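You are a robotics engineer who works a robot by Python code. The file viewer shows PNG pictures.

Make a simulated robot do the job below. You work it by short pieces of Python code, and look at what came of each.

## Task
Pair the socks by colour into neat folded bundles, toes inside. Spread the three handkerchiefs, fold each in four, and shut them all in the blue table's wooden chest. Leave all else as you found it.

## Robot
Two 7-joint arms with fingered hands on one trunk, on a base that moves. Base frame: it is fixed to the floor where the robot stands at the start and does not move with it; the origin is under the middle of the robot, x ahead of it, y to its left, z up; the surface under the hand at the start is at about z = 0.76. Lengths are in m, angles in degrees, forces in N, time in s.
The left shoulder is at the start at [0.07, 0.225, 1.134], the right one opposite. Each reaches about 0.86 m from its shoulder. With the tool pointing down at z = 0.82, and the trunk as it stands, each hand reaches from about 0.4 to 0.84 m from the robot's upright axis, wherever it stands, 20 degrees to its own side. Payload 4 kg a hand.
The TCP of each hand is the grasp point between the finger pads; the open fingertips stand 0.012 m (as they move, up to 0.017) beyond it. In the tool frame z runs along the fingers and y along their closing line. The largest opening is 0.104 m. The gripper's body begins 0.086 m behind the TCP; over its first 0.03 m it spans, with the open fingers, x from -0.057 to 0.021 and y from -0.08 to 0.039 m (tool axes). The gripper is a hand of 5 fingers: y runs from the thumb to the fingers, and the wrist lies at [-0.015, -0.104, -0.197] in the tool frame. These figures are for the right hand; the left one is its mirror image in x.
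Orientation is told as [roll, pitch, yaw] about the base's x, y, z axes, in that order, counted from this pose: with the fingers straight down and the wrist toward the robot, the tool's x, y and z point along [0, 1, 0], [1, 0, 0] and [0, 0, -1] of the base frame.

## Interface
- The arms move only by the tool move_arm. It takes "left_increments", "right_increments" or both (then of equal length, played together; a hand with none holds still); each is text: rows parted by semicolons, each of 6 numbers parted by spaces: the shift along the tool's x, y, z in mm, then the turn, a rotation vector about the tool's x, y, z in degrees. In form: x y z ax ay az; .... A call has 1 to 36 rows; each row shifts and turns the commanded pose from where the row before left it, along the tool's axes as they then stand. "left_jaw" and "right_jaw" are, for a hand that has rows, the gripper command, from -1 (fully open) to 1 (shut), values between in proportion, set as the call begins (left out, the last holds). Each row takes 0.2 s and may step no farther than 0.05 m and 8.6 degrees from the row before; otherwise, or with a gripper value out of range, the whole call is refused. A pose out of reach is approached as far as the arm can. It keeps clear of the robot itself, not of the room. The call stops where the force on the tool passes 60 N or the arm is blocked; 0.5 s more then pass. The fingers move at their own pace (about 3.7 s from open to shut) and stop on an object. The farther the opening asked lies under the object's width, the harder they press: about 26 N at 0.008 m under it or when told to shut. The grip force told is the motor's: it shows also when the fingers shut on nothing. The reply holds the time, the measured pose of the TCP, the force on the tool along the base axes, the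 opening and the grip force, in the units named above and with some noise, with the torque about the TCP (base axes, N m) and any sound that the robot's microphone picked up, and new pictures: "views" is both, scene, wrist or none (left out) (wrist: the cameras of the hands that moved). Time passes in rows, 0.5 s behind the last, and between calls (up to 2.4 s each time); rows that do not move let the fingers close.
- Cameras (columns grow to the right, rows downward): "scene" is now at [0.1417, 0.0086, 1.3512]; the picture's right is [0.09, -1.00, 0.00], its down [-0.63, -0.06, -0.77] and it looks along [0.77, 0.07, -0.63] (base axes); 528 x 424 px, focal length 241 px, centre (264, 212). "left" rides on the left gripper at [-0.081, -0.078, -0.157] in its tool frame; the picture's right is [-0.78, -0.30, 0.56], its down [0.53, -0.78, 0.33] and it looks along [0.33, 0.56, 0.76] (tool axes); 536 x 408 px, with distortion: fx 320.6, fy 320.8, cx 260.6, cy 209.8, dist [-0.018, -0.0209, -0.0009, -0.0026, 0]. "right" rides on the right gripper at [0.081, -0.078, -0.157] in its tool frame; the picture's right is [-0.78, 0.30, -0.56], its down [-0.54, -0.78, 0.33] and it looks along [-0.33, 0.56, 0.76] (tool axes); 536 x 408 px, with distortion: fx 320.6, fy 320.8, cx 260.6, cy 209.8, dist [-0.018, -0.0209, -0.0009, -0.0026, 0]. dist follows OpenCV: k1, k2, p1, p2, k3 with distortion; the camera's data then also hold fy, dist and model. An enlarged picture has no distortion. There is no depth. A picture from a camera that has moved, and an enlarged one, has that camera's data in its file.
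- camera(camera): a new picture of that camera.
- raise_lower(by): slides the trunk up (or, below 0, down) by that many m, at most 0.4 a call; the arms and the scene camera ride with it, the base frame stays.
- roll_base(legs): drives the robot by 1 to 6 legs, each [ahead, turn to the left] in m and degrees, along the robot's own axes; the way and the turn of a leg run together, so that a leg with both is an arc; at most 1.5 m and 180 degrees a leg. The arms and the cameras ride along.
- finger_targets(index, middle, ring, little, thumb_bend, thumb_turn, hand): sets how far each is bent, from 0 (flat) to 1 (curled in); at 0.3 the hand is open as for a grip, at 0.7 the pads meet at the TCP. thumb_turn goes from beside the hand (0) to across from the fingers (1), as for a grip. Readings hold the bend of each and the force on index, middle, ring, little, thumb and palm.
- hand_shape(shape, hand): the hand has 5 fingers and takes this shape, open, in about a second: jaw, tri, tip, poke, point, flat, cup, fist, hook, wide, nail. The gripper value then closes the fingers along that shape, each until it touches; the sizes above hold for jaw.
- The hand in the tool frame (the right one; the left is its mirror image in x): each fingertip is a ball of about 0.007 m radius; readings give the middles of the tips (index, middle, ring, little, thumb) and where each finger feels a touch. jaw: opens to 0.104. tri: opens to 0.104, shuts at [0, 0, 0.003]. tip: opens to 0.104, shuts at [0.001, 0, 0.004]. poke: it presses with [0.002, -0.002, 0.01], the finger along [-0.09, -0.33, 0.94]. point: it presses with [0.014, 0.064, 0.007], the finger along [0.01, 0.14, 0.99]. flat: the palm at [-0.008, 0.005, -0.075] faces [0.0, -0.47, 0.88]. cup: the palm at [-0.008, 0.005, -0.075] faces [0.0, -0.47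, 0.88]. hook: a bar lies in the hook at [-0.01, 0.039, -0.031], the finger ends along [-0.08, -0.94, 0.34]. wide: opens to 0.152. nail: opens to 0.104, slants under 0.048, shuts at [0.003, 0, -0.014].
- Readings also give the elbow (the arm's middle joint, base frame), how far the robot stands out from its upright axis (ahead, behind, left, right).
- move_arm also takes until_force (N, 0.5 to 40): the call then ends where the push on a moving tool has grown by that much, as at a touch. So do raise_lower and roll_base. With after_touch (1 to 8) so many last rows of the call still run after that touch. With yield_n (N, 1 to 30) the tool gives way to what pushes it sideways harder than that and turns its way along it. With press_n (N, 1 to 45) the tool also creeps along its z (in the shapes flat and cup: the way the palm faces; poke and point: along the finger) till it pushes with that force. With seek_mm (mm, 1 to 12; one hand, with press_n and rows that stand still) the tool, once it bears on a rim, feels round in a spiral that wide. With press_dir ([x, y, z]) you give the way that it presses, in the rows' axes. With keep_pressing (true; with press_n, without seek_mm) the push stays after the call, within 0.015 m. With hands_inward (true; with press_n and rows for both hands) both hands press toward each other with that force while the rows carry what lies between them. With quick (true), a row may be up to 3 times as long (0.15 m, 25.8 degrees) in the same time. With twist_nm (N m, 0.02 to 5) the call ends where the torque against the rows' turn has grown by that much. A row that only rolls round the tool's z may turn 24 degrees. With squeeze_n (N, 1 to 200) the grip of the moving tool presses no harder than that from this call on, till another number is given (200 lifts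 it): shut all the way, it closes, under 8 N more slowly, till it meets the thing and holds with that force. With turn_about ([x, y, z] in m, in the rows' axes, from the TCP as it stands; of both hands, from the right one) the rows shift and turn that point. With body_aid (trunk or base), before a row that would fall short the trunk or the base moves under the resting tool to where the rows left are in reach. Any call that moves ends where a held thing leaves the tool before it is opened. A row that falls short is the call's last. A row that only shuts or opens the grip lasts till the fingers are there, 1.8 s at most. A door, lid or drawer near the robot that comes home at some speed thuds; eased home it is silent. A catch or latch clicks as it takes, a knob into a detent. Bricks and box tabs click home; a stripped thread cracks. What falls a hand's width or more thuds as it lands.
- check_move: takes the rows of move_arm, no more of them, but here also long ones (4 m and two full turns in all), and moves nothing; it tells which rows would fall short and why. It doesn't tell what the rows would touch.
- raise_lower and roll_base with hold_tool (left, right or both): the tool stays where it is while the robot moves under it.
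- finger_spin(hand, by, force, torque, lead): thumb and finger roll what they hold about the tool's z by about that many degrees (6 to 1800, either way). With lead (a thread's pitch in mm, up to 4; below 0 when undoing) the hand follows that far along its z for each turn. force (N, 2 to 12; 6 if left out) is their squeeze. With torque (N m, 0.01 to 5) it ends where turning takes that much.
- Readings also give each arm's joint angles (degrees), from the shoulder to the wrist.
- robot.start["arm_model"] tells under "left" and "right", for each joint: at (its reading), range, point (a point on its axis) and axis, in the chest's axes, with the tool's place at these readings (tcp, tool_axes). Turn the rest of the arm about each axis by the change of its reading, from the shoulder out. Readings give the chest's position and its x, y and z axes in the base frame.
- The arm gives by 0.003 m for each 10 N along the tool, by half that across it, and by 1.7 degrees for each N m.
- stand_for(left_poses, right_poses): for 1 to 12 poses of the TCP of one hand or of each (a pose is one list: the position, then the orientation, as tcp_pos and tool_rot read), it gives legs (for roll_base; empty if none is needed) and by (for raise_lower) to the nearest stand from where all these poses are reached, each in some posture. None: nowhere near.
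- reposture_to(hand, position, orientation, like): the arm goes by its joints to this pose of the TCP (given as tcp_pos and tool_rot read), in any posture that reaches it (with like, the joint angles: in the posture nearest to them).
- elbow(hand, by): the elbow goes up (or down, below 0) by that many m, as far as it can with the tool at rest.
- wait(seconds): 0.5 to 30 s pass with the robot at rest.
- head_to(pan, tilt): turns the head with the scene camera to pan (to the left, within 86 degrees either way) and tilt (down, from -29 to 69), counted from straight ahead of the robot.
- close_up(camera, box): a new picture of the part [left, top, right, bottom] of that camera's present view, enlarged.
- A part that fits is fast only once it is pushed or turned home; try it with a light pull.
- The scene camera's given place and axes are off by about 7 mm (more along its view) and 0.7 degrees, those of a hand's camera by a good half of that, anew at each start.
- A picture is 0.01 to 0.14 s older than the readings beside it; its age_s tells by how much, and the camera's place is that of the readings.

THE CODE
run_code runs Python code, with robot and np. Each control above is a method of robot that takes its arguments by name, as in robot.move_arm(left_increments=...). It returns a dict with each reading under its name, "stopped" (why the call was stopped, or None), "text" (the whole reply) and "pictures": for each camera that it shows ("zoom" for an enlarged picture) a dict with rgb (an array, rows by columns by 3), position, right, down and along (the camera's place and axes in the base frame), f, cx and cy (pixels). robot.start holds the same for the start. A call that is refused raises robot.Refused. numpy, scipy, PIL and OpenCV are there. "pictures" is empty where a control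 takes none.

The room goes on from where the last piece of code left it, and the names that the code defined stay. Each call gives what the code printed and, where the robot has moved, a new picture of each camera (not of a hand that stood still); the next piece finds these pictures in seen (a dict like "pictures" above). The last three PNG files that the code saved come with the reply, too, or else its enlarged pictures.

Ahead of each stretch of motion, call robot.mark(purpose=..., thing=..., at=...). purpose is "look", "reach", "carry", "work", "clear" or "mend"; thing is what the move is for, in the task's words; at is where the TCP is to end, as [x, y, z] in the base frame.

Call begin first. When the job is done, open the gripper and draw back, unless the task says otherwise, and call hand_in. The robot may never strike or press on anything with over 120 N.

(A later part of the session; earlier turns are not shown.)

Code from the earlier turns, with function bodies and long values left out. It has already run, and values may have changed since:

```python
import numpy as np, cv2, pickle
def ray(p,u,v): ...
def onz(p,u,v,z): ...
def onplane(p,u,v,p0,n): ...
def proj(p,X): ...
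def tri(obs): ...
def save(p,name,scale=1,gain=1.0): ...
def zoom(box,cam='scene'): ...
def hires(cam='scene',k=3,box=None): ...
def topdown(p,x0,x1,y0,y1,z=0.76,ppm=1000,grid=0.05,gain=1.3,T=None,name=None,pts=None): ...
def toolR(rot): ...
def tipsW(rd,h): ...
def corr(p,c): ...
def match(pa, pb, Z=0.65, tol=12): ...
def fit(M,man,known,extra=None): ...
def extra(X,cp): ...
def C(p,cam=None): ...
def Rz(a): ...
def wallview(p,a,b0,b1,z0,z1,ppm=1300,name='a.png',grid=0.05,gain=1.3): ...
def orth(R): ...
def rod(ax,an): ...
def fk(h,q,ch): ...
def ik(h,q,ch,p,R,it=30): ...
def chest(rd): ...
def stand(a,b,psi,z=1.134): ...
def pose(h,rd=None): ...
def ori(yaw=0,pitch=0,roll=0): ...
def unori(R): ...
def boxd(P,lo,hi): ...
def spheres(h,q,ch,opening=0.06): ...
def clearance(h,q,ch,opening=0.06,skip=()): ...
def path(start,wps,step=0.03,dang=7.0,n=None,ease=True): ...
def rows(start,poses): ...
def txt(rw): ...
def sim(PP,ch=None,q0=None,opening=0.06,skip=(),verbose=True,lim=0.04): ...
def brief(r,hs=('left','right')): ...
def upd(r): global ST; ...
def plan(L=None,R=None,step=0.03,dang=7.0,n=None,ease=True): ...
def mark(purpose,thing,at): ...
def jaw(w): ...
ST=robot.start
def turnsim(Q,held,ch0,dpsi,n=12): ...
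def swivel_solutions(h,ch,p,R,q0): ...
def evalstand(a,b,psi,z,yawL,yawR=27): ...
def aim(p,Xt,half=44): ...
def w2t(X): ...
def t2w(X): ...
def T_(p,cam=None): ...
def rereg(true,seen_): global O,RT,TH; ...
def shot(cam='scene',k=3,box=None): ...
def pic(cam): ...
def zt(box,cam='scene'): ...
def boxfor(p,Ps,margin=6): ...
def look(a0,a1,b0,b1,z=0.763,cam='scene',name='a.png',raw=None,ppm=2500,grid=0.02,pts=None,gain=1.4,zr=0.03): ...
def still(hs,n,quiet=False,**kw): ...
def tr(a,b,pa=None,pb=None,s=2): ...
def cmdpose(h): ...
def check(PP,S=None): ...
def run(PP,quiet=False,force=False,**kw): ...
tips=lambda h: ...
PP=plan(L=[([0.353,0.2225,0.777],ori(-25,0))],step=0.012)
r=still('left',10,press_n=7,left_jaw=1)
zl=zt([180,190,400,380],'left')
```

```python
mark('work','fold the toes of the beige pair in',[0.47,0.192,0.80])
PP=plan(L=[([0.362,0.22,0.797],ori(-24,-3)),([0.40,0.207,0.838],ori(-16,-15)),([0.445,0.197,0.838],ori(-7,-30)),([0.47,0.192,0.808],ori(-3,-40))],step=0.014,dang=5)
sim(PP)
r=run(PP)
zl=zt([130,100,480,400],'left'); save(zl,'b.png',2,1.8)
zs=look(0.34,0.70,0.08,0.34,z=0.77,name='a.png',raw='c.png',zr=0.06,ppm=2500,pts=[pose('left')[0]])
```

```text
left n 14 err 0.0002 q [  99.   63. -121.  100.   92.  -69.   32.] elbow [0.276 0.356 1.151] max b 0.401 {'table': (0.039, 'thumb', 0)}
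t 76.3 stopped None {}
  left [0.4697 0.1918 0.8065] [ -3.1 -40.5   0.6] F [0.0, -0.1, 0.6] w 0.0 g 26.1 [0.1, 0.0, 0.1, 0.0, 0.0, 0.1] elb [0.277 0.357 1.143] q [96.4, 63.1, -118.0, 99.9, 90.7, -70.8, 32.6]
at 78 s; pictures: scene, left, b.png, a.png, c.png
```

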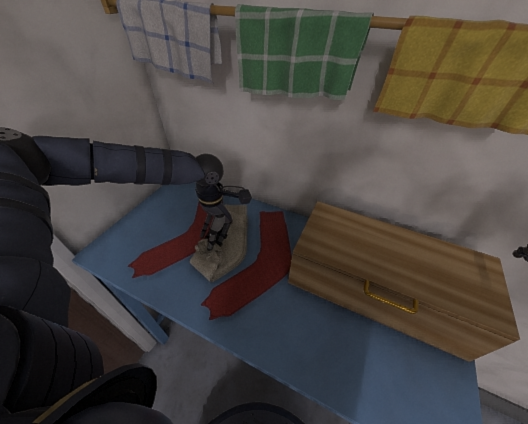

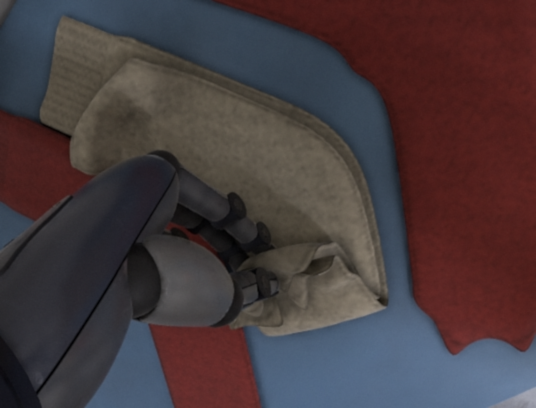

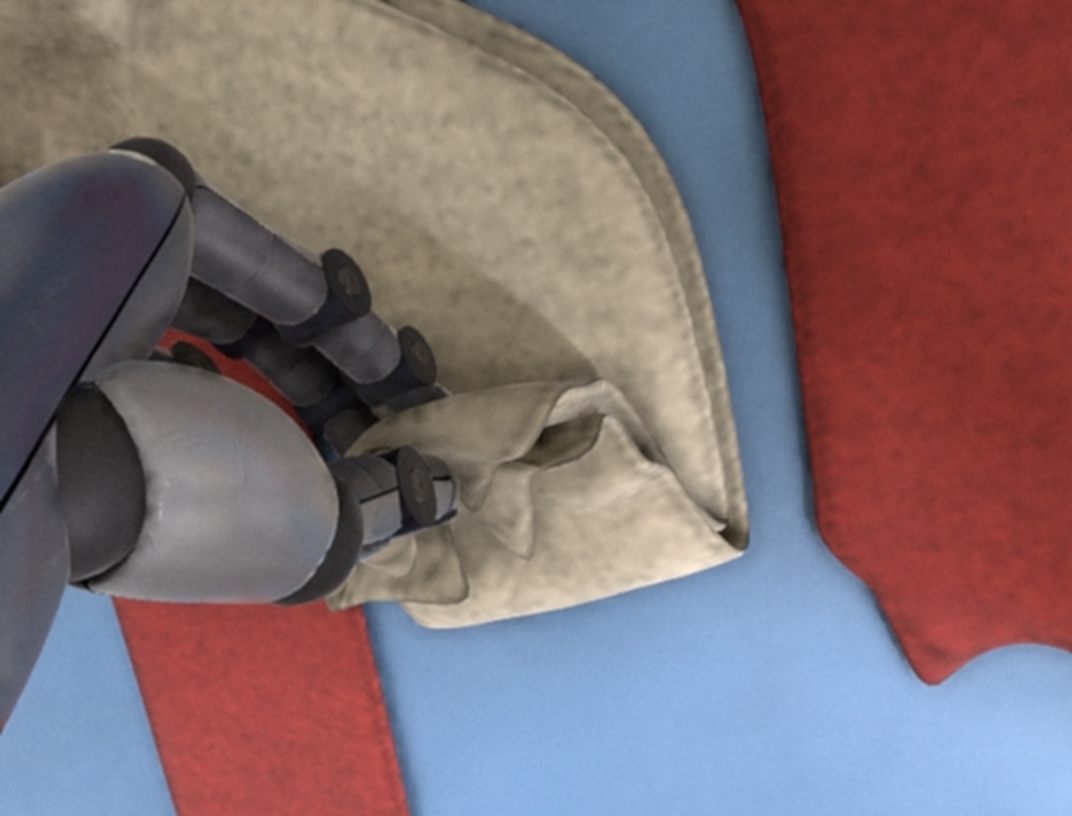

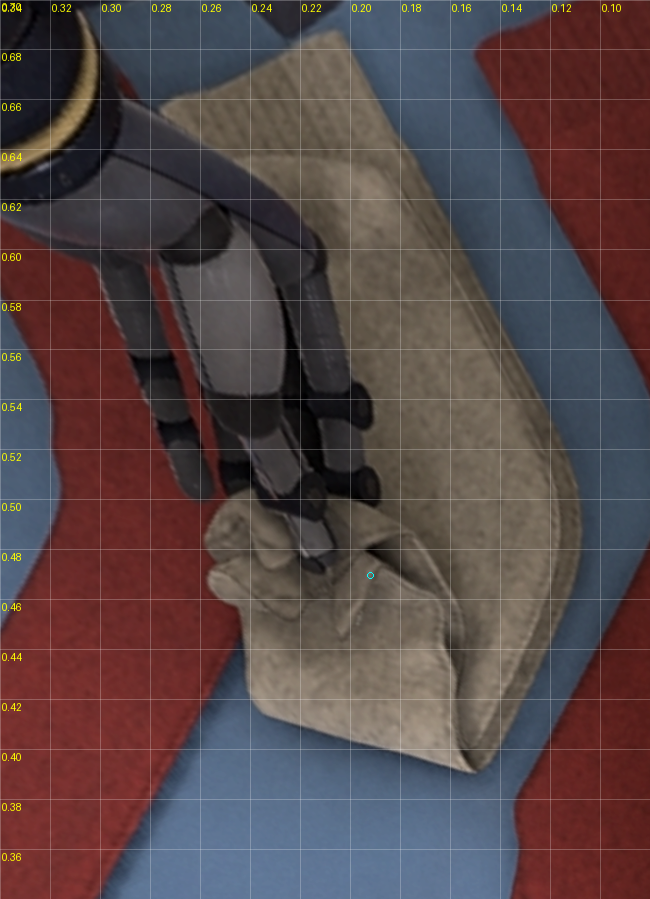

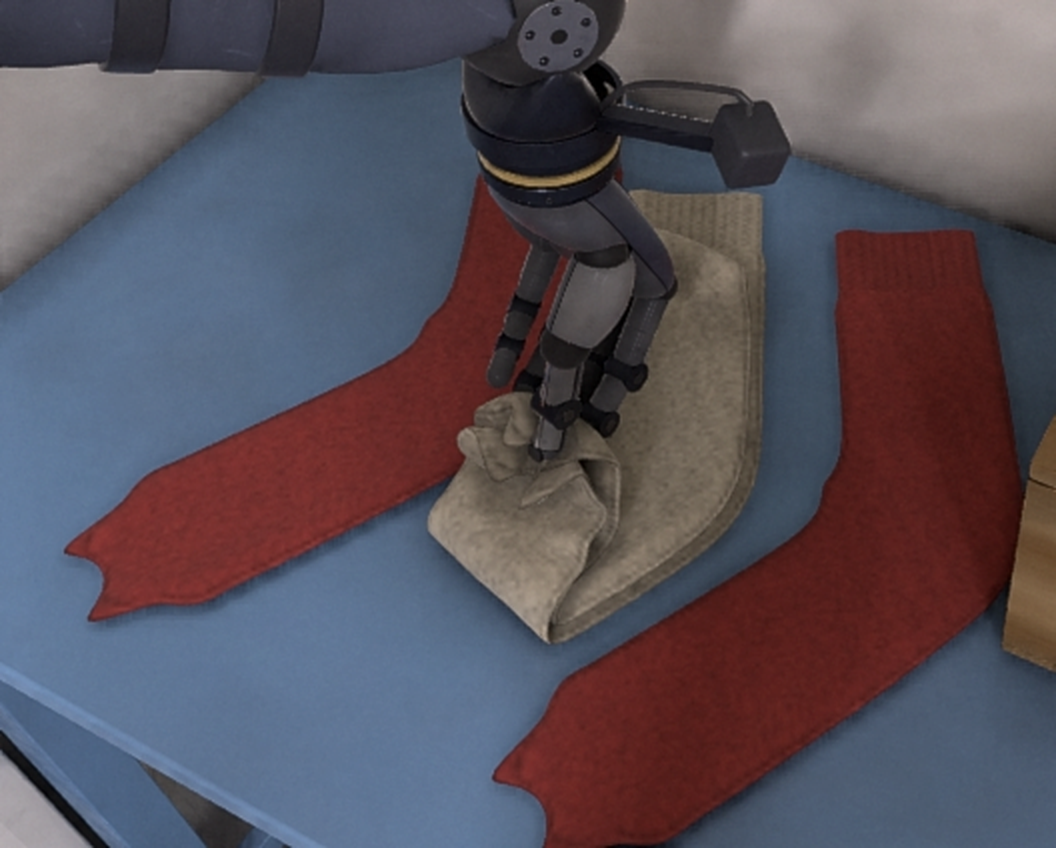

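```python
print(pose('left')[0],cmdpose('left')[0])
PP=plan(L=[([0.496,0.178,0.80],ori(-8,-52))],step=0.012,dang=4)
sim(PP)
r=run(PP)
mark('clear','toes of the beige pair',[0.52,0.175,0.81])
PP=plan(L=[([0.50,0.178,0.803],ori(-8,-52)),([0.51,0.177,0.808],ori(-8,-52))],n=6)
r=run(PP,left_jaw=jaw(0.04))
zl=zt([130,100,480,400],'left'); save(zl,'b.png',2,1.8)
zs=look(0.34,0.70,0.08,0.34,z=0.77,name=None,raw='c.png',zr=0.06,ppm=2500,pts=[pose('left')[0]])
```

```text
[0.4697 0.1918 0.8065] [0.4701 0.1914 0.8062]
left n 5 err 0.0000 q [  92.   50. -117.   83.  101.  -79.   22.] elbow [0.338 0.311 1.133] max b 0.352 {'table': (0.024, 'fing', 4)}
t 82.4 stopped None {}
  left [0.4959 0.1778 0.8003] [ -7.5 -51.9   0.2] F [-0.6, 2.4, -0.7] w 0.0 g 25.9 [0.1, 0.0, 0.0, 0.0, 0.1, 0.0] elb [0.337 0.312 1.132] q [91.9, 50.2, -116.4, 82.9, 100.6, -79.1, 22.3]
t 83.8 stopped None {}
  left [0.51   0.1769 0.8084] [ -8.2 -52.2  -0.1] F [0.5, 0.2, -1.0] w 0.041 g 0.1 [0.1, 0.0, 0.0, 0.1, 0.0, 0.1] elb [0.345 0.303 1.133] q [91.8, 48.2, -115.4, 79.2, 101.8, -80.9, 20.1]
at 84 s; pictures: scene, left, b.png, c.png
```

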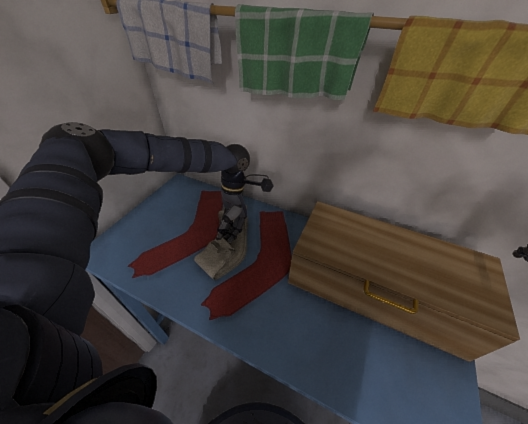

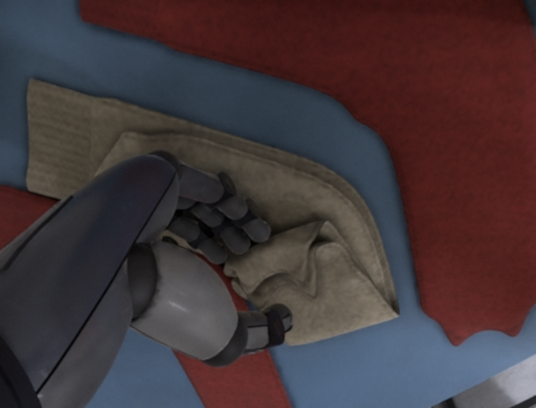

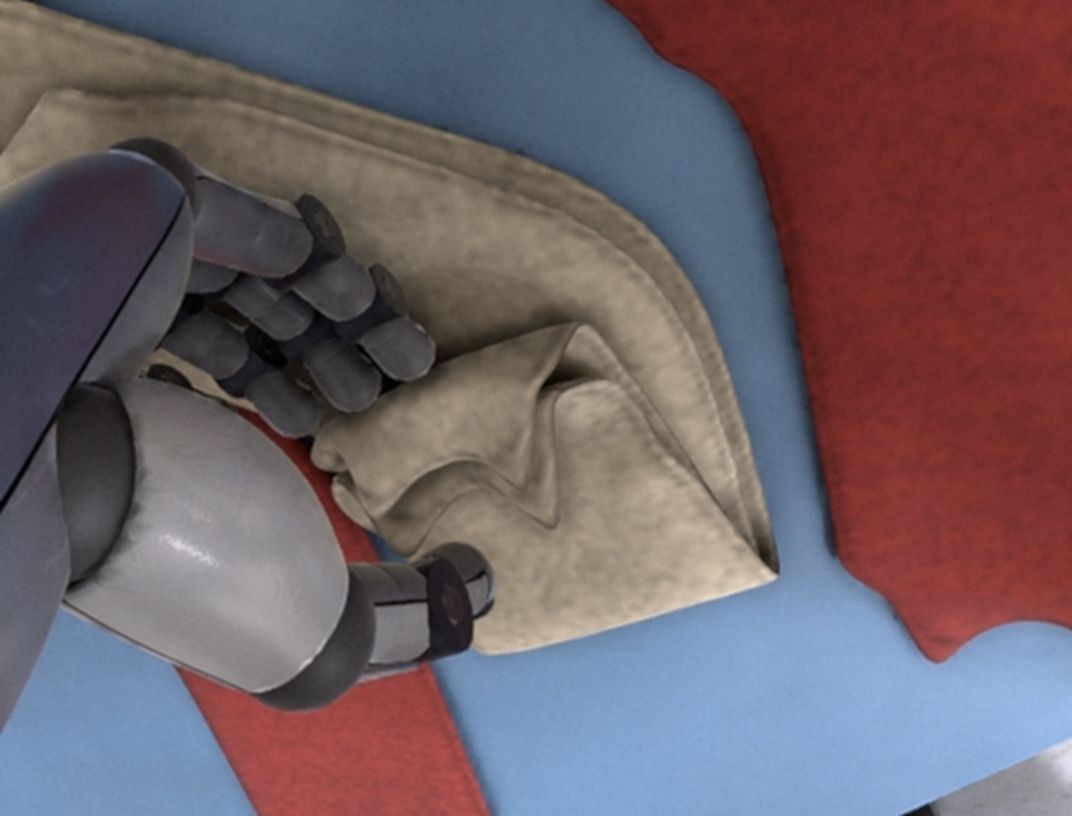

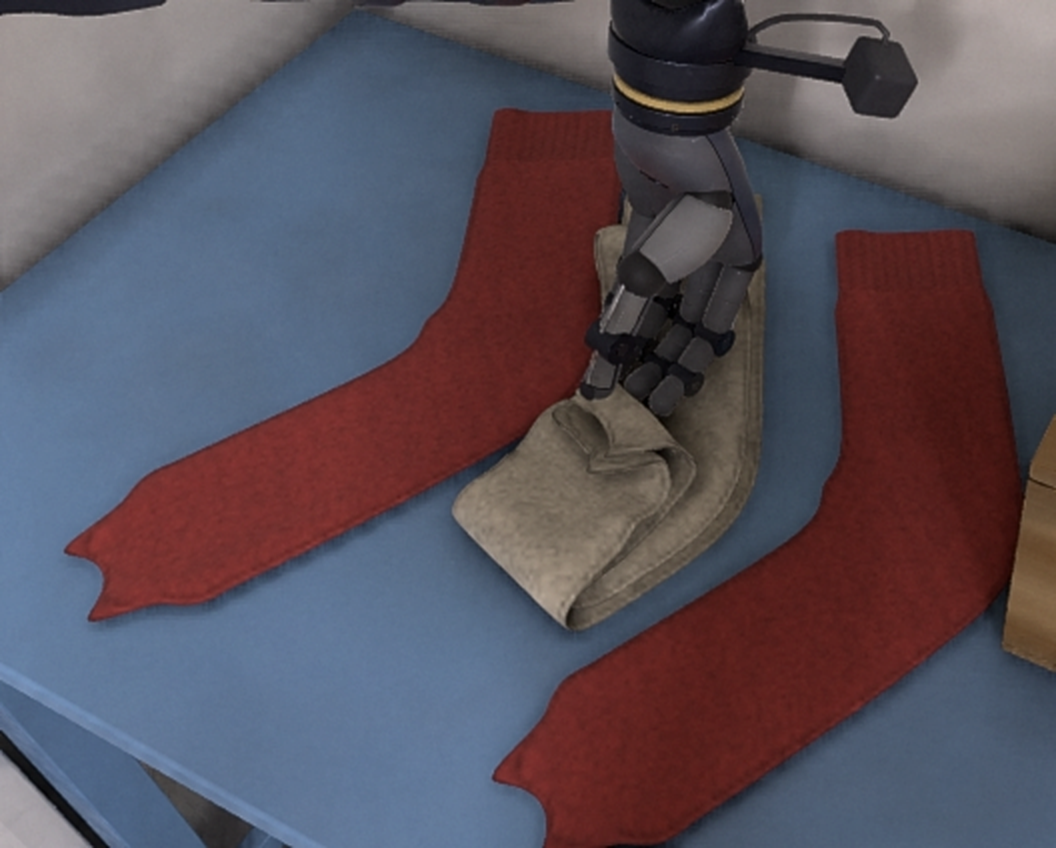

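```python
tr((590,460),(525,487)); tr((592,472),(555,525)); tr((695,460),(580,323)); tr((572,629),(777,573)); tr((453,512),(480,654)); tr((668,462),(612,383)); tr((570,402),(378,520))
print(np.round(tips('left'),3))
```

```text
[0.4738 0.1787 0.7853] [0.0023 0.0023]
[0.4653 0.1739 0.7925] [0.0009 0.0009]
[0.4984 0.1364 0.7824] [0.0008 0.0008]
[0.4009 0.1475 0.7724] [0.0033 0.0033]
[0.4296 0.2345 0.7696] [0.0028 0.0028]
[0.4856 0.1407 0.7925] [0.0028 0.0028]
[0.4959 0.2069 0.7921] [0.0007 0.0007]
[[0.523 0.17  0.785]
 [0.526 0.186 0.785]
 [0.531 0.201 0.787]
 [0.543 0.216 0.793]
 [0.491 0.18  0.829]]
at 84 s; pictures: none, as the robot has not moved
```

```python
mark('work','smooth the toes of the beige pair flat',[0.56,0.168,0.80])
PP=plan(L=[([0.50,0.176,0.83],ori(-8,-42)),([0.455,0.176,0.825],ori(-8,-26)),([0.438,0.176,0.803],ori(-8,-20))],step=0.018,dang=6)
sim(PP); r=run(PP,left_jaw=jaw(0.015))
PP=plan(L=[([0.448,0.175,0.797],ori(-8,-20)),([0.50,0.171,0.797],ori(-8,-20)),([0.545,0.167,0.796],ori(-8,-20)),([0.575,0.168,0.815],ori(-5,-15))],step=0.012,dang=6)
r=run(PP)
zl=zt([130,100,480,400],'left'); save(zl,'b.png',2,1.8)
zs=look(0.34,0.70,0.08,0.34,z=0.77,name=None,raw='c.png',zr=0.06,ppm=2500,pts=[pose('left')[0]])
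```

```text
left n 7 err 0.0000 q [  96.   79. -119.  123.   66.  -57.   44.] elbow [0.195 0.391 1.133] max b 0.391 {}
t 85.7 stopped None {}
  left [0.4381 0.1762 0.8029] [ -8.1 -19.8  -0.1] F [2.2, -0.4, 0.8] w 0.0144 g 0.0 [0.0, 0.1, 0.0, 0.1, 0.0, 0.1] elb [0.194 0.391 1.134] q [95.8, 78.8, -118.9, 122.8, 65.5, -56.9, 43.7]
t 89.1 stopped None {}
  left [0.5755 0.168  0.8152] [ -5.1 -15.1  -0.1] F [-0.2, -1.0, -3.5] w 0.0144 g 0.0 [0.0, 0.1, 0.1, 0.0, 0.0, 0.1] elb [0.287 0.351 1.141] q [94.3, 61.4, -113.9, 99.3, 73.9, -52.0, 40.3]
at 89 s; pictures: scene, left, b.png, c.png
```

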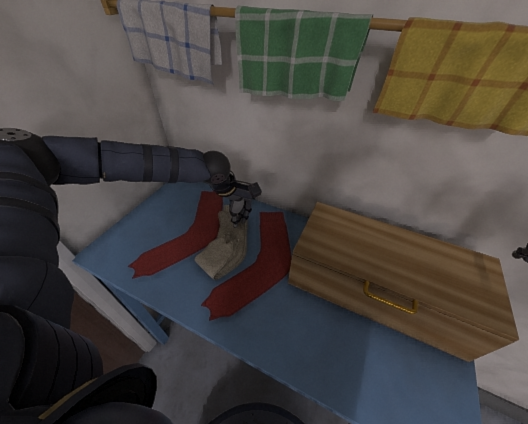

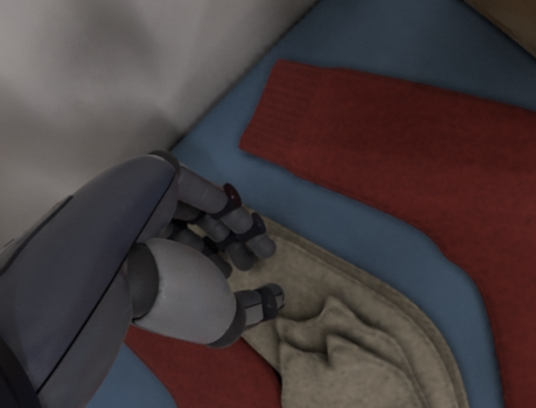

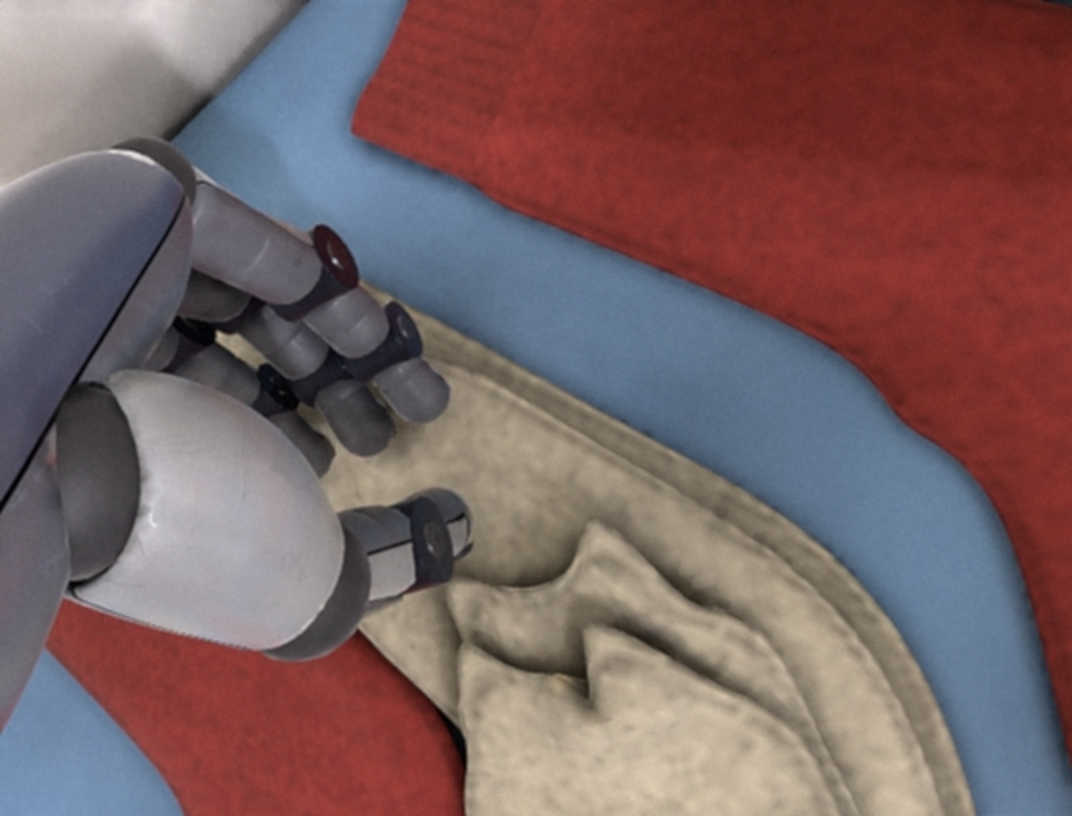

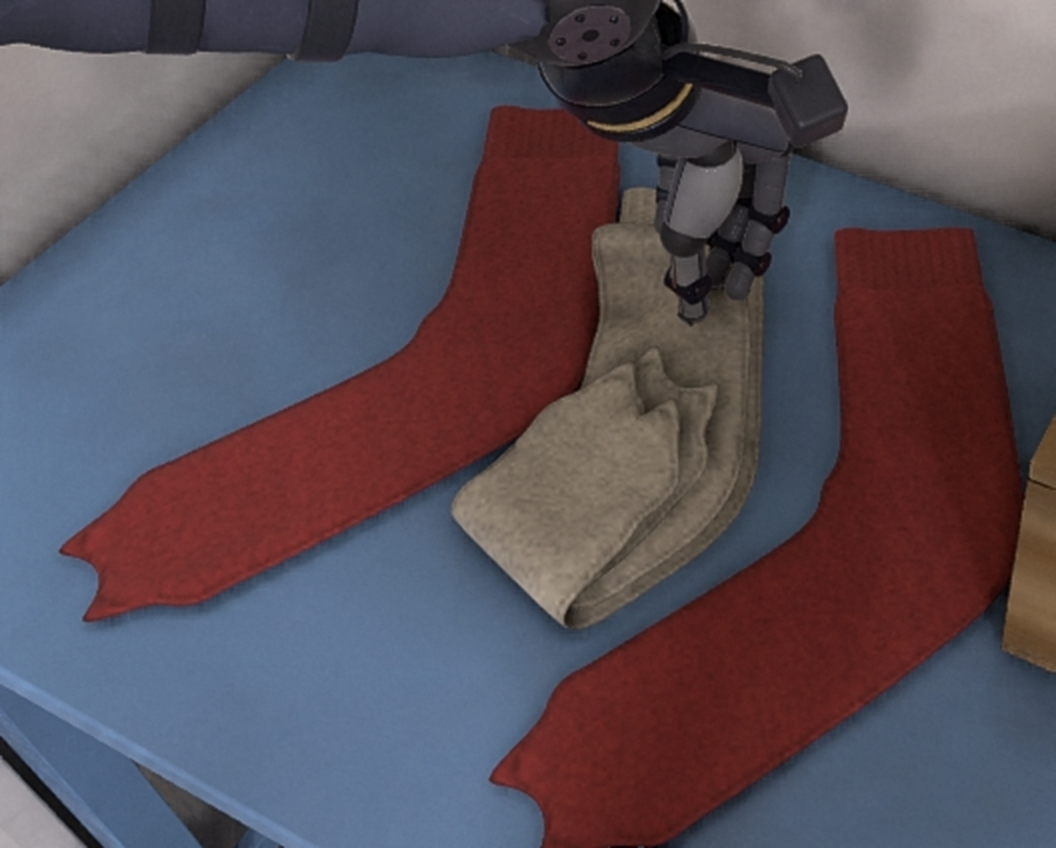

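```python
topdown(zs,0.36,0.70,0.08,0.30,z=0.772,name='a.png',ppm=3000,grid=0.02,gain=1.5)
tr((655,349),(447,580)); tr((716,385),(593,522)); tr((631,365),(463,643)); tr((675,402),(588,625));
```

```text
[0.5521 0.1931 0.7794] [0.001 0.001]
[0.5445 0.1517 0.7803] [0.0004 0.0004]
[0.5371 0.198  0.7799] [0.0007 0.0007]
[0.5258 0.1656 0.7807] [0.0014 0.0014]
at 89 s; pictures: a.png
```

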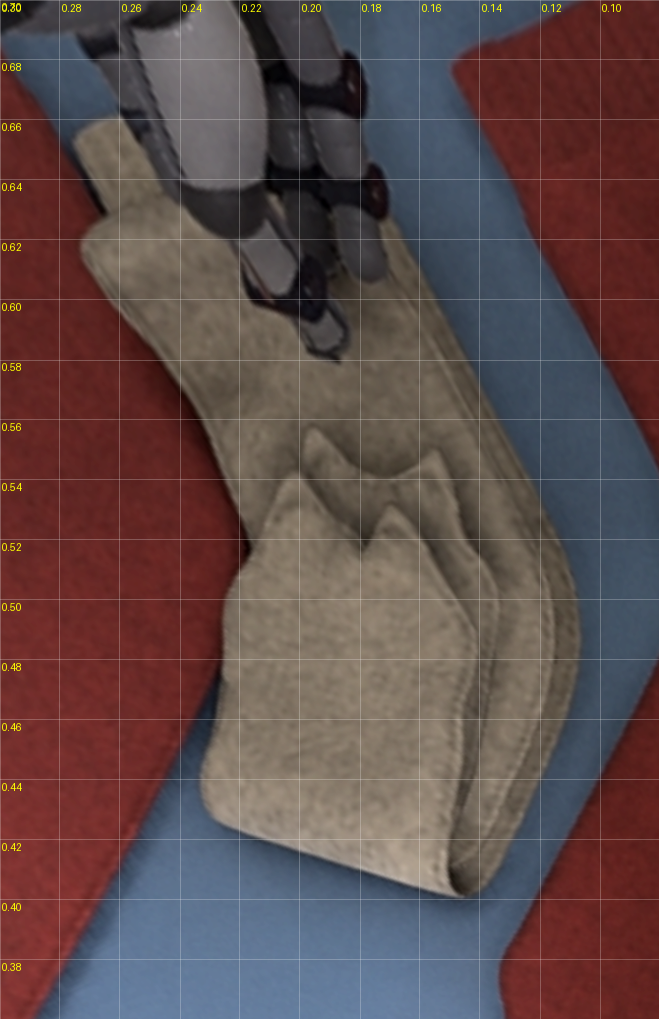

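```python
mark('reach','cuff of the upper beige sock',[0.617,0.212,0.78])
PP=plan(L=[([0.605,0.2,0.82],ori(-1,-4)),([0.617,0.212,0.802],ori(0,0))],step=0.014,dang=5)
sim(PP); r=run(PP,left_jaw=jaw(0.036))
zl=look(0.55,0.70,0.14,0.29,z=0.775,cam='left',name='a.png',raw='b.png',pts=tips('left'),ppm=4000,gain=1.8)
zs=look(0.52,0.70,0.12,0.30,z=0.77,name=None,raw='c.png',zr=0.04)
```

```text
left n 6 err 0.0000 q [  89.   66. -114.   97.   55.  -38.   53.] elbow [0.264 0.364 1.126] max b 0.364 {}
t 90.8 stopped None {}
  left [0.6166 0.2122 0.802 ] [ 0.2 -0.1 -0. ] F [-0.5, -0.3, 0.9] w 0.035 g 0.0 [0.0, 0.0, 0.1, 0.0, 0.0, 0.1] elb [0.265 0.364 1.128] q [90.5, 65.6, -114.9, 97.5, 54.7, -38.2, 53.9]
at 91 s; pictures: scene, left, a.png, b.png, c.png
```

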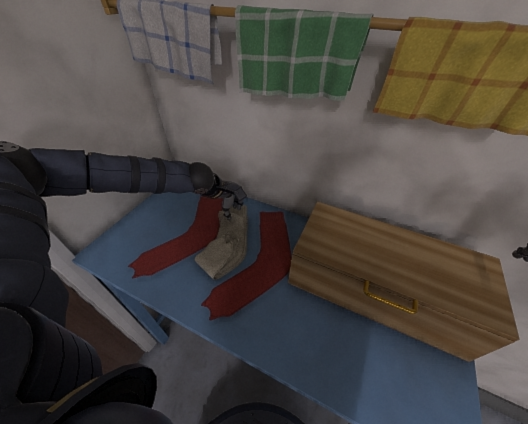

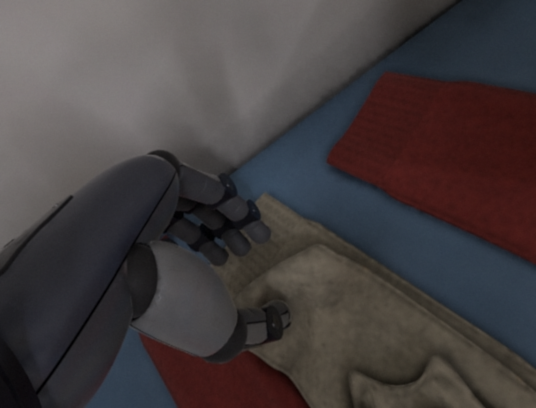

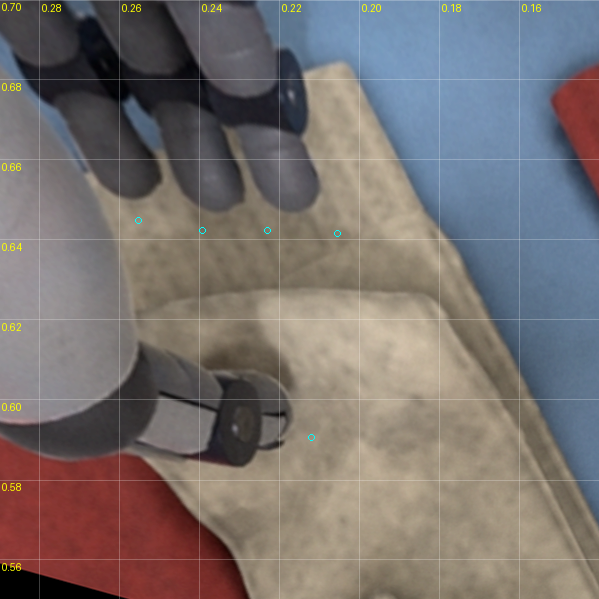

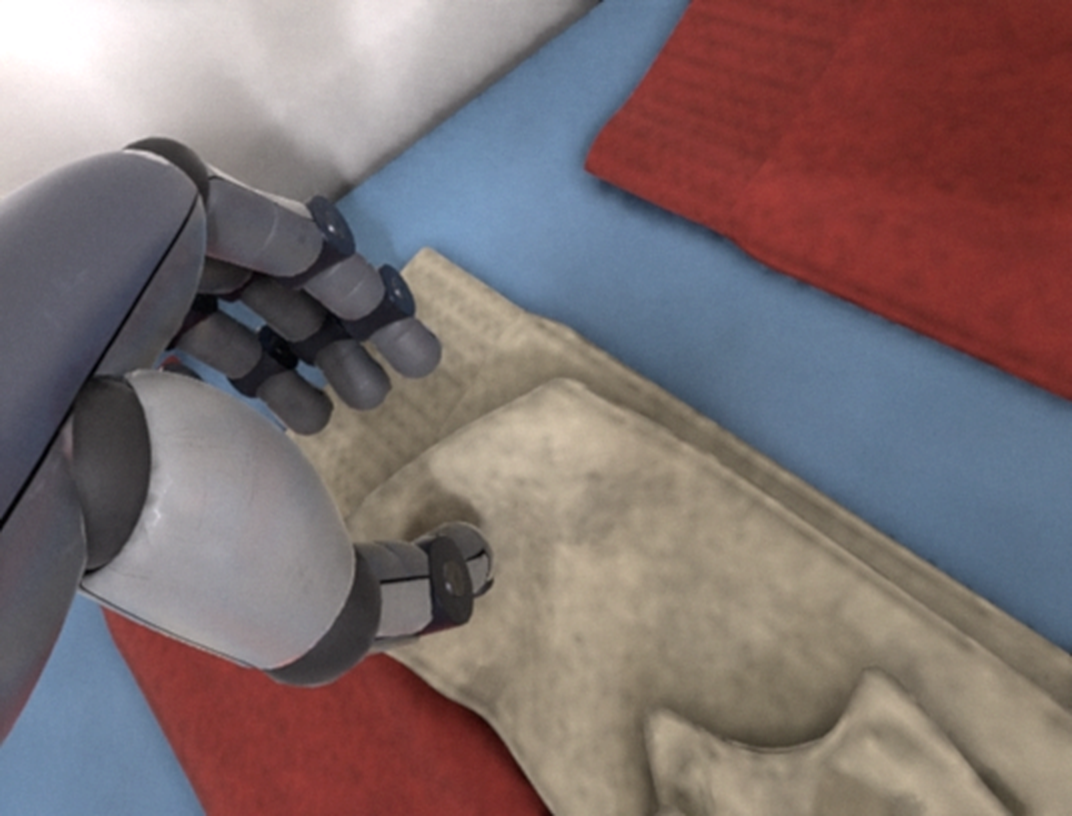

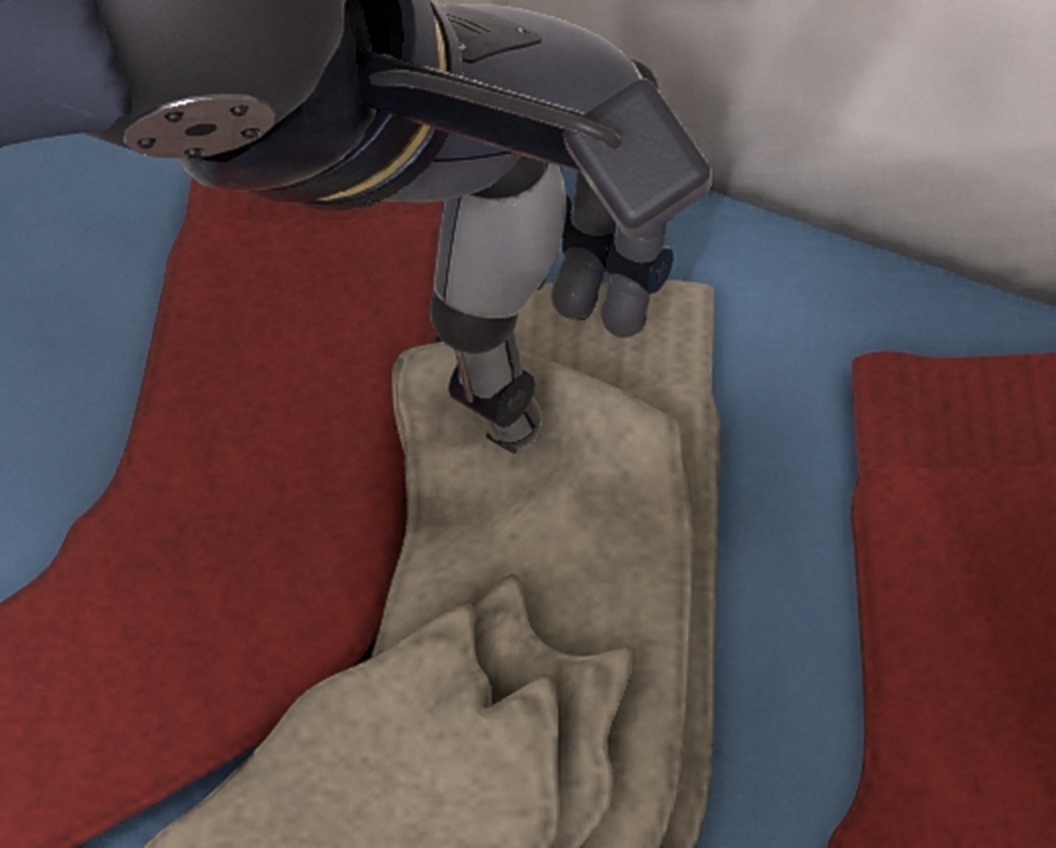

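```python
PP=plan(L=[([0.6135,0.21,0.781],ori(0,0))],step=0.008)
r=run(PP)
r=still('left',2,left_jaw=1)
mark('work','fold the upper beige cuff over the toes',[0.50,0.188,0.80])
PP=plan(L=[([0.60,0.207,0.805],ori(2,4)),([0.575,0.202,0.828],ori(8,12))],step=0.012,dang=5)
r=run(PP)
zl=zt([130,100,480,400],'left'); save(zl,'b.png',2,1.8)
zs=look(0.38,0.70,0.10,0.30,z=0.77,name=None,raw='c.png',zr=0.06)
```

```text
t 91.9 stopped None {}
  left [0.6134 0.2095 0.781 ] [ 0.2 -0.2  0. ] F [1.5, 0.3, 0.4] w 0.035 g 0.2 [0.0, 0.0, 0.0, 0.0, 0.1, 0.1] elb [0.268 0.361 1.119] q [87.4, 64.7, -114.6, 96.8, 51.0, -36.6, 57.0]
t 94.4 stopped None {'left_mean force': [1.27, 0.39, 0.63], 'right_mean force': [0.56, -1.7, 0.41]}
  left [0.6133 0.2096 0.7812] [ 0.2 -0.2  0. ] F [1.0, 0.5, 0.9] w 0.0 g 26.4 [0.0, 0.1, 0.0, 0.0, 0.1, 0.1] elb [0.269 0.361 1.119] q [87.4, 64.7, -114.6, 96.8, 51.1, -36.6, 57.0]
t 96.4 stopped None {}
  left [0.5747 0.2017 0.8283] [ 7.6 12.1 -0.2] F [-0.7, 0.5, -3.0] w 0.0 g 25.8 [0.0, 0.1, 0.1, 0.1, 0.0, 0.0] elb [0.212 0.385 1.116] q [83.0, 75.4, -108.3, 116.7, 23.0, -47.7, 82.4]
at 97 s; pictures: scene, left, b.png, c.png
```

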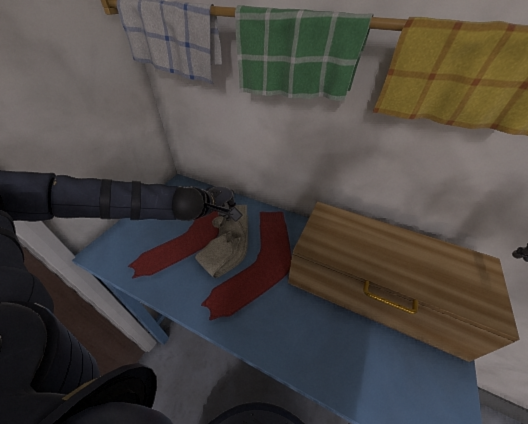

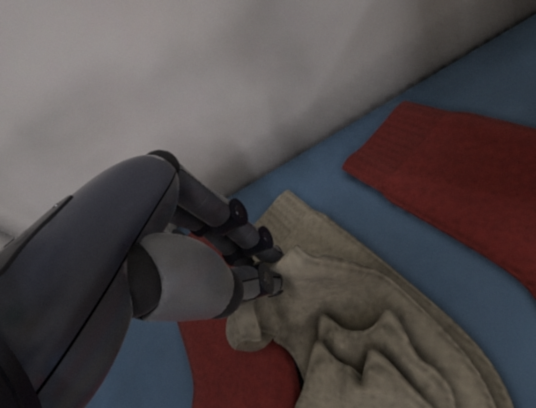

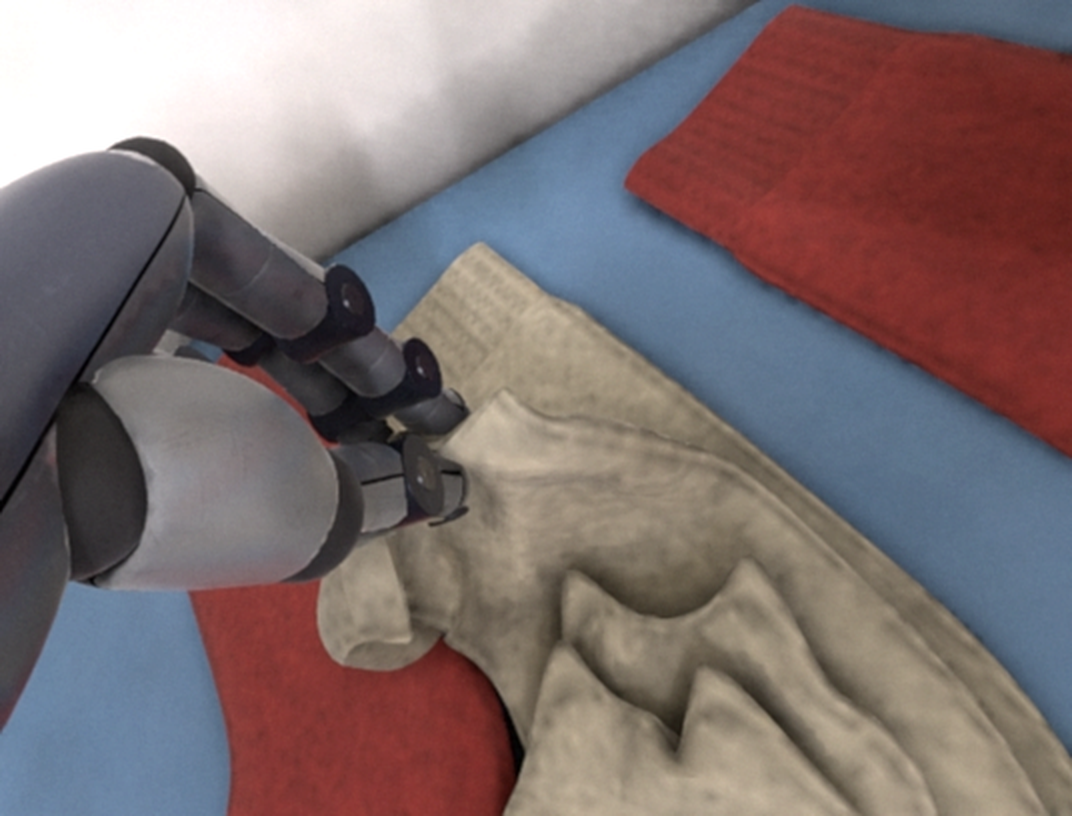

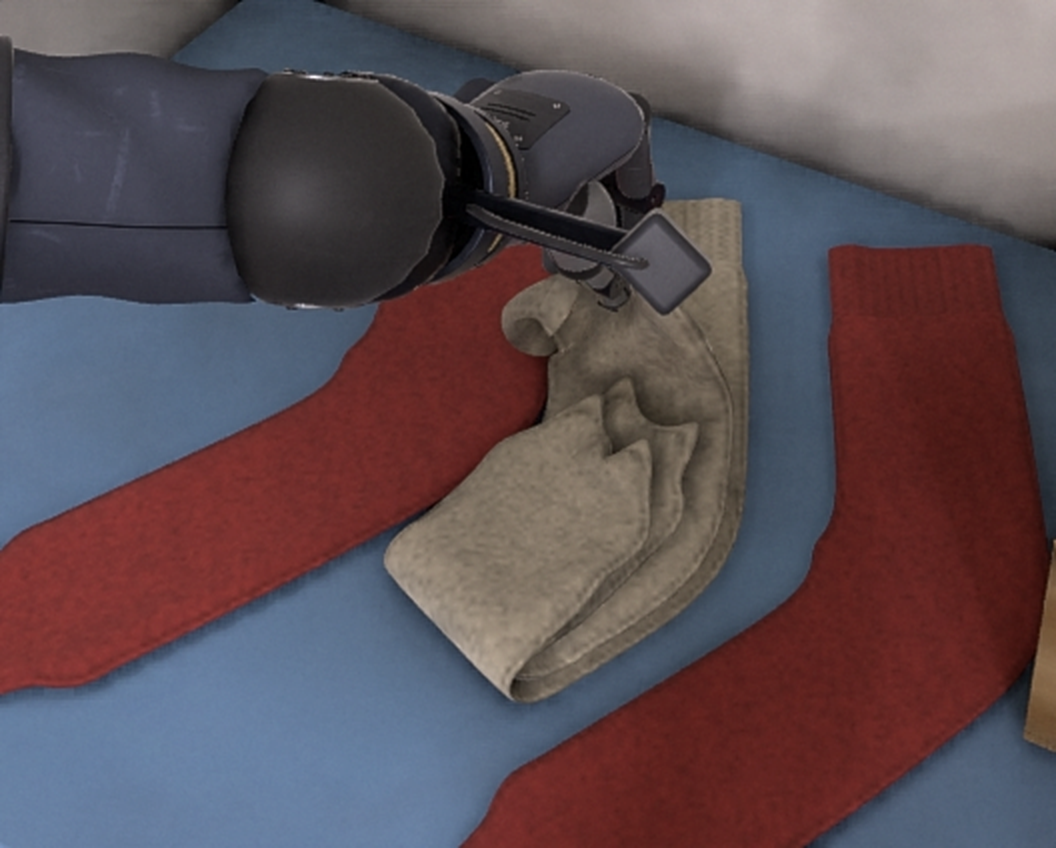

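```python
PP=plan(L=[([0.54,0.195,0.828],ori(14,24)),([0.508,0.188,0.808],ori(20,38))],step=0.012,dang=5)
sim(PP); r=run(PP)
PP=plan(L=[([0.505,0.188,0.812],ori(20,38)),([0.495,0.187,0.822],ori(20,36))],n=5)
r=run(PP,left_jaw=jaw(0.025))
PP=plan(L=[([0.50,0.187,0.845],ori(16,20)),([0.55,0.19,0.845],ori(10,-10))],step=0.02,dang=7)
r=run(PP)
zl=zt([180,130,536,408],'left'); save(zl,'b.png',2,1.8)
zs=look(0.38,0.70,0.10,0.30,z=0.77,name=None,raw='c.png',zr=0.06)
```

```text
left n 8 err 0.0000 q [  62.   71. -114.  128.  -30.  -85.  120.] elbow [0.219 0.376 1.068] max b 0.389 {'table': (0.035, 'thumb', 7)}
t 98.5 stopped None {}
  left [0.5081 0.1874 0.8072] [19.7 38.1  0.3] F [-1.6, 0.0, -0.2] w 0.0 g 26.0 [0.0, 0.0, 0.0, 0.0, 0.1, 0.0] elb [0.222 0.376 1.069] q [62.8, 70.4, -115.4, 128.2, -29.6, -85.0, 120.2]
t 100.2 stopped None {}
  left [0.4951 0.1863 0.822 ] [20.3 36.2  0. ] F [-0.2, 0.7, -2.5] w 0.027 g 0.1 [0.0, 0.0, 0.1, 0.1, 0.1, 0.0] elb [0.209 0.382 1.078] q [63.7, 73.3, -114.5, 132.7, -27.1, -84.9, 117.8]
t 102.3 stopped None {}
  left [0.55   0.1897 0.8448] [  9.7 -10.1  -0.1] F [-0.5, -0.4, -0.4] w 0.027 g 0.0 [0.0, 0.0, 0.1, 0.0, 0.0, 0.0] elb [0.238 0.376 1.13 ] q [89.9, 70.8, -104.0, 110.8, 61.4, -61.0, 59.3]
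at 102 s; pictures: scene, left, b.png, c.png
```

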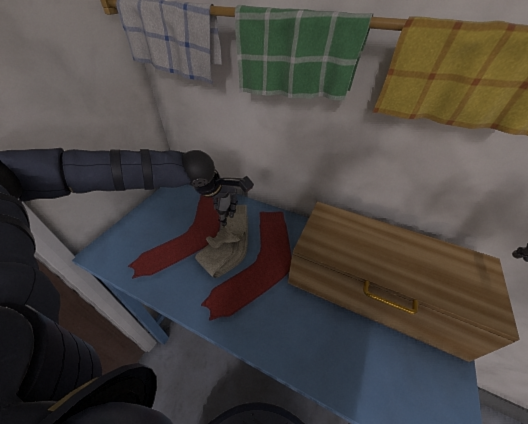

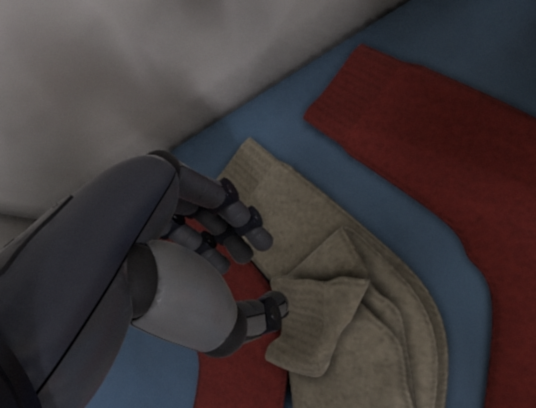

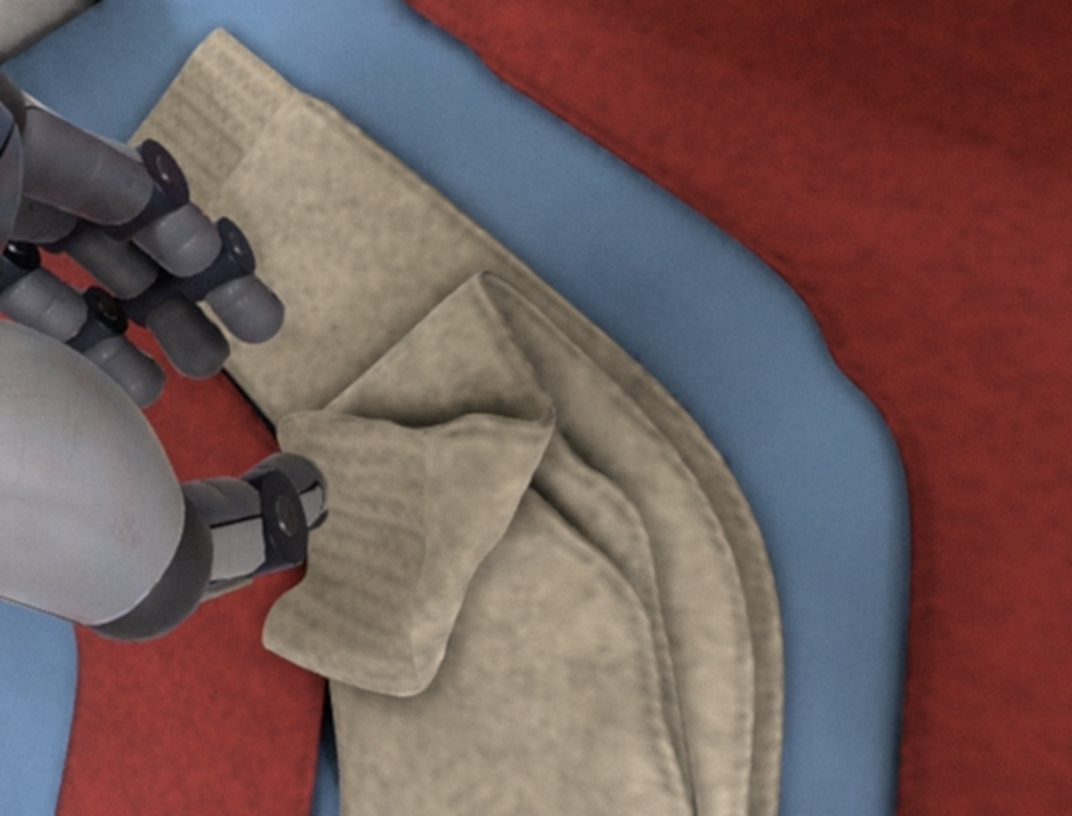

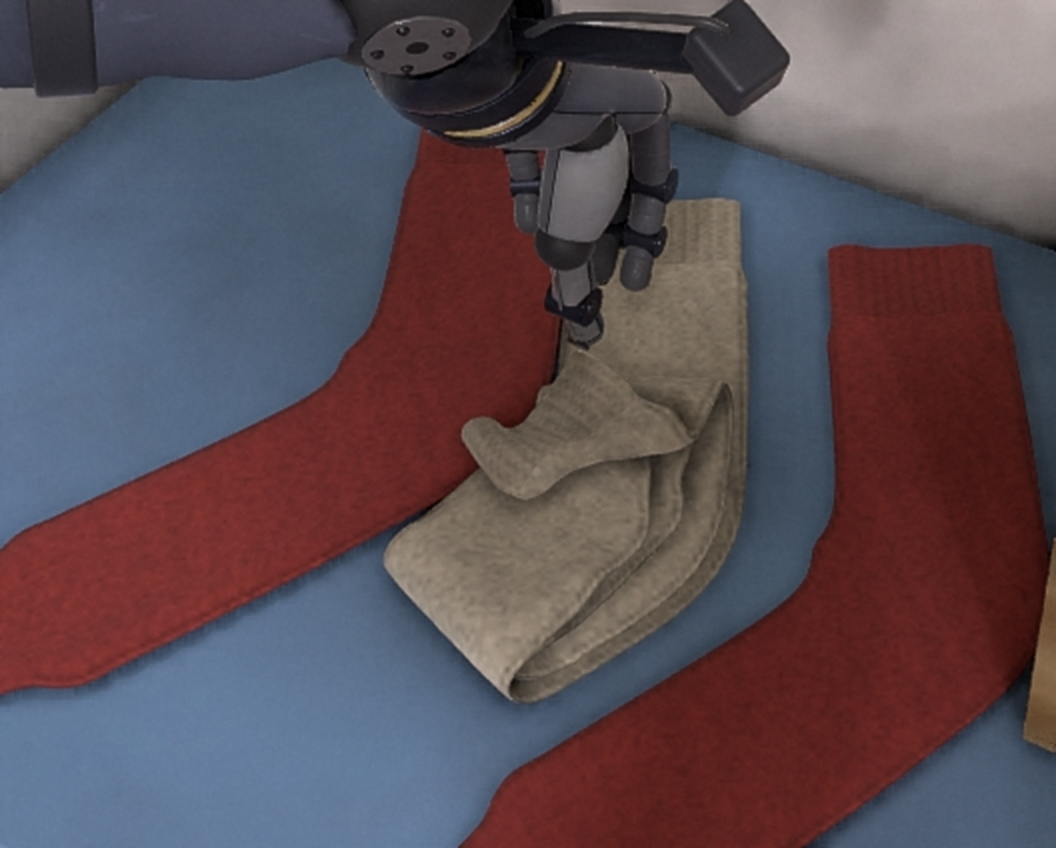

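```python
tr((578,347),(283,417)); tr((463,432),(263,638)); tr((692,440),(553,415)); tr((525,498),(415,694)); tr((725,383),(483,272)); tr((638,398),(425,429));
```

```text
[0.5517 0.2094 0.7968] [0.0009 0.0009]
[0.4994 0.2381 0.7819] [0.001 0.001]
[0.5323 0.1423 0.7916] [0.0003 0.0003]
[0.4801 0.1953 0.7851] [0.0033 0.0033]
[0.5719 0.1481 0.7837] [0.0003 0.0003]
[0.5375 0.1711 0.7984] [0.0002 0.0002]
at 102 s; pictures: none, as the robot has not moved
```

```python
mark('work','smooth the upper beige cuff flat',[0.45,0.165,0.80])
PP=plan(L=[([0.567,0.232,0.83],ori(28,-15)),([0.565,0.236,0.803],ori(33,-15))],step=0.015,dang=6)
sim(PP); r=run(PP,left_jaw=jaw(0.004))
PP=plan(L=[([0.555,0.23,0.799],ori(33,-15)),([0.50,0.196,0.80],ori(33,-15)),([0.452,0.168,0.797],ori(30,-15)),([0.435,0.16,0.81],ori(28,-12)),([0.46,0.17,0.845],ori(27,-8)),([0.57,0.205,0.845],ori(27,0))],step=0.014,dang=6)
sim(PP); r=run(PP)
zl=zt([180,130,536,408],'left'); save(zl,'b.png',2,1.8)
zs=look(0.38,0.70,0.10,0.30,z=0.77,name=None,raw='c.png',zr=0.06)
```

```text
left n 7 err 0.0002 q [  86.   67. -105.   99.   63.  -64.   75.] elbow [0.259 0.366 1.12 ] max b 0.375 {}
t 104.1 stopped None {}
  left [0.5647 0.2357 0.8023] [ 33.1 -15.2  -0.1] F [0.6, 1.4, -0.2] w 0.0046 g 0.0 [0.0, 0.0, 0.0, 0.0, 0.1, 0.0] elb [0.257 0.366 1.117] q [84.6, 67.0, -103.4, 98.8, 62.9, -64.8, 74.6]
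left n 24 err 0.0002 q [  86.   69. -103.  113.   44.  -68.   85.] elbow [0.247 0.372 1.122] max b 0.389 {}
t 109.4 stopped None {}
  left [0.5697 0.205  0.8442] [26.8  0.3  0.1] F [-1.9, -1.0, -1.2] w 0.0042 g 0.0 [0.1, 0.1, 0.1, 0.1, 0.1, 0.1] elb [0.248 0.372 1.125] q [87.7, 69.1, -104.8, 113.7, 43.5, -67.8, 85.8]
at 109 s; pictures: scene, left, b.png, c.png
```

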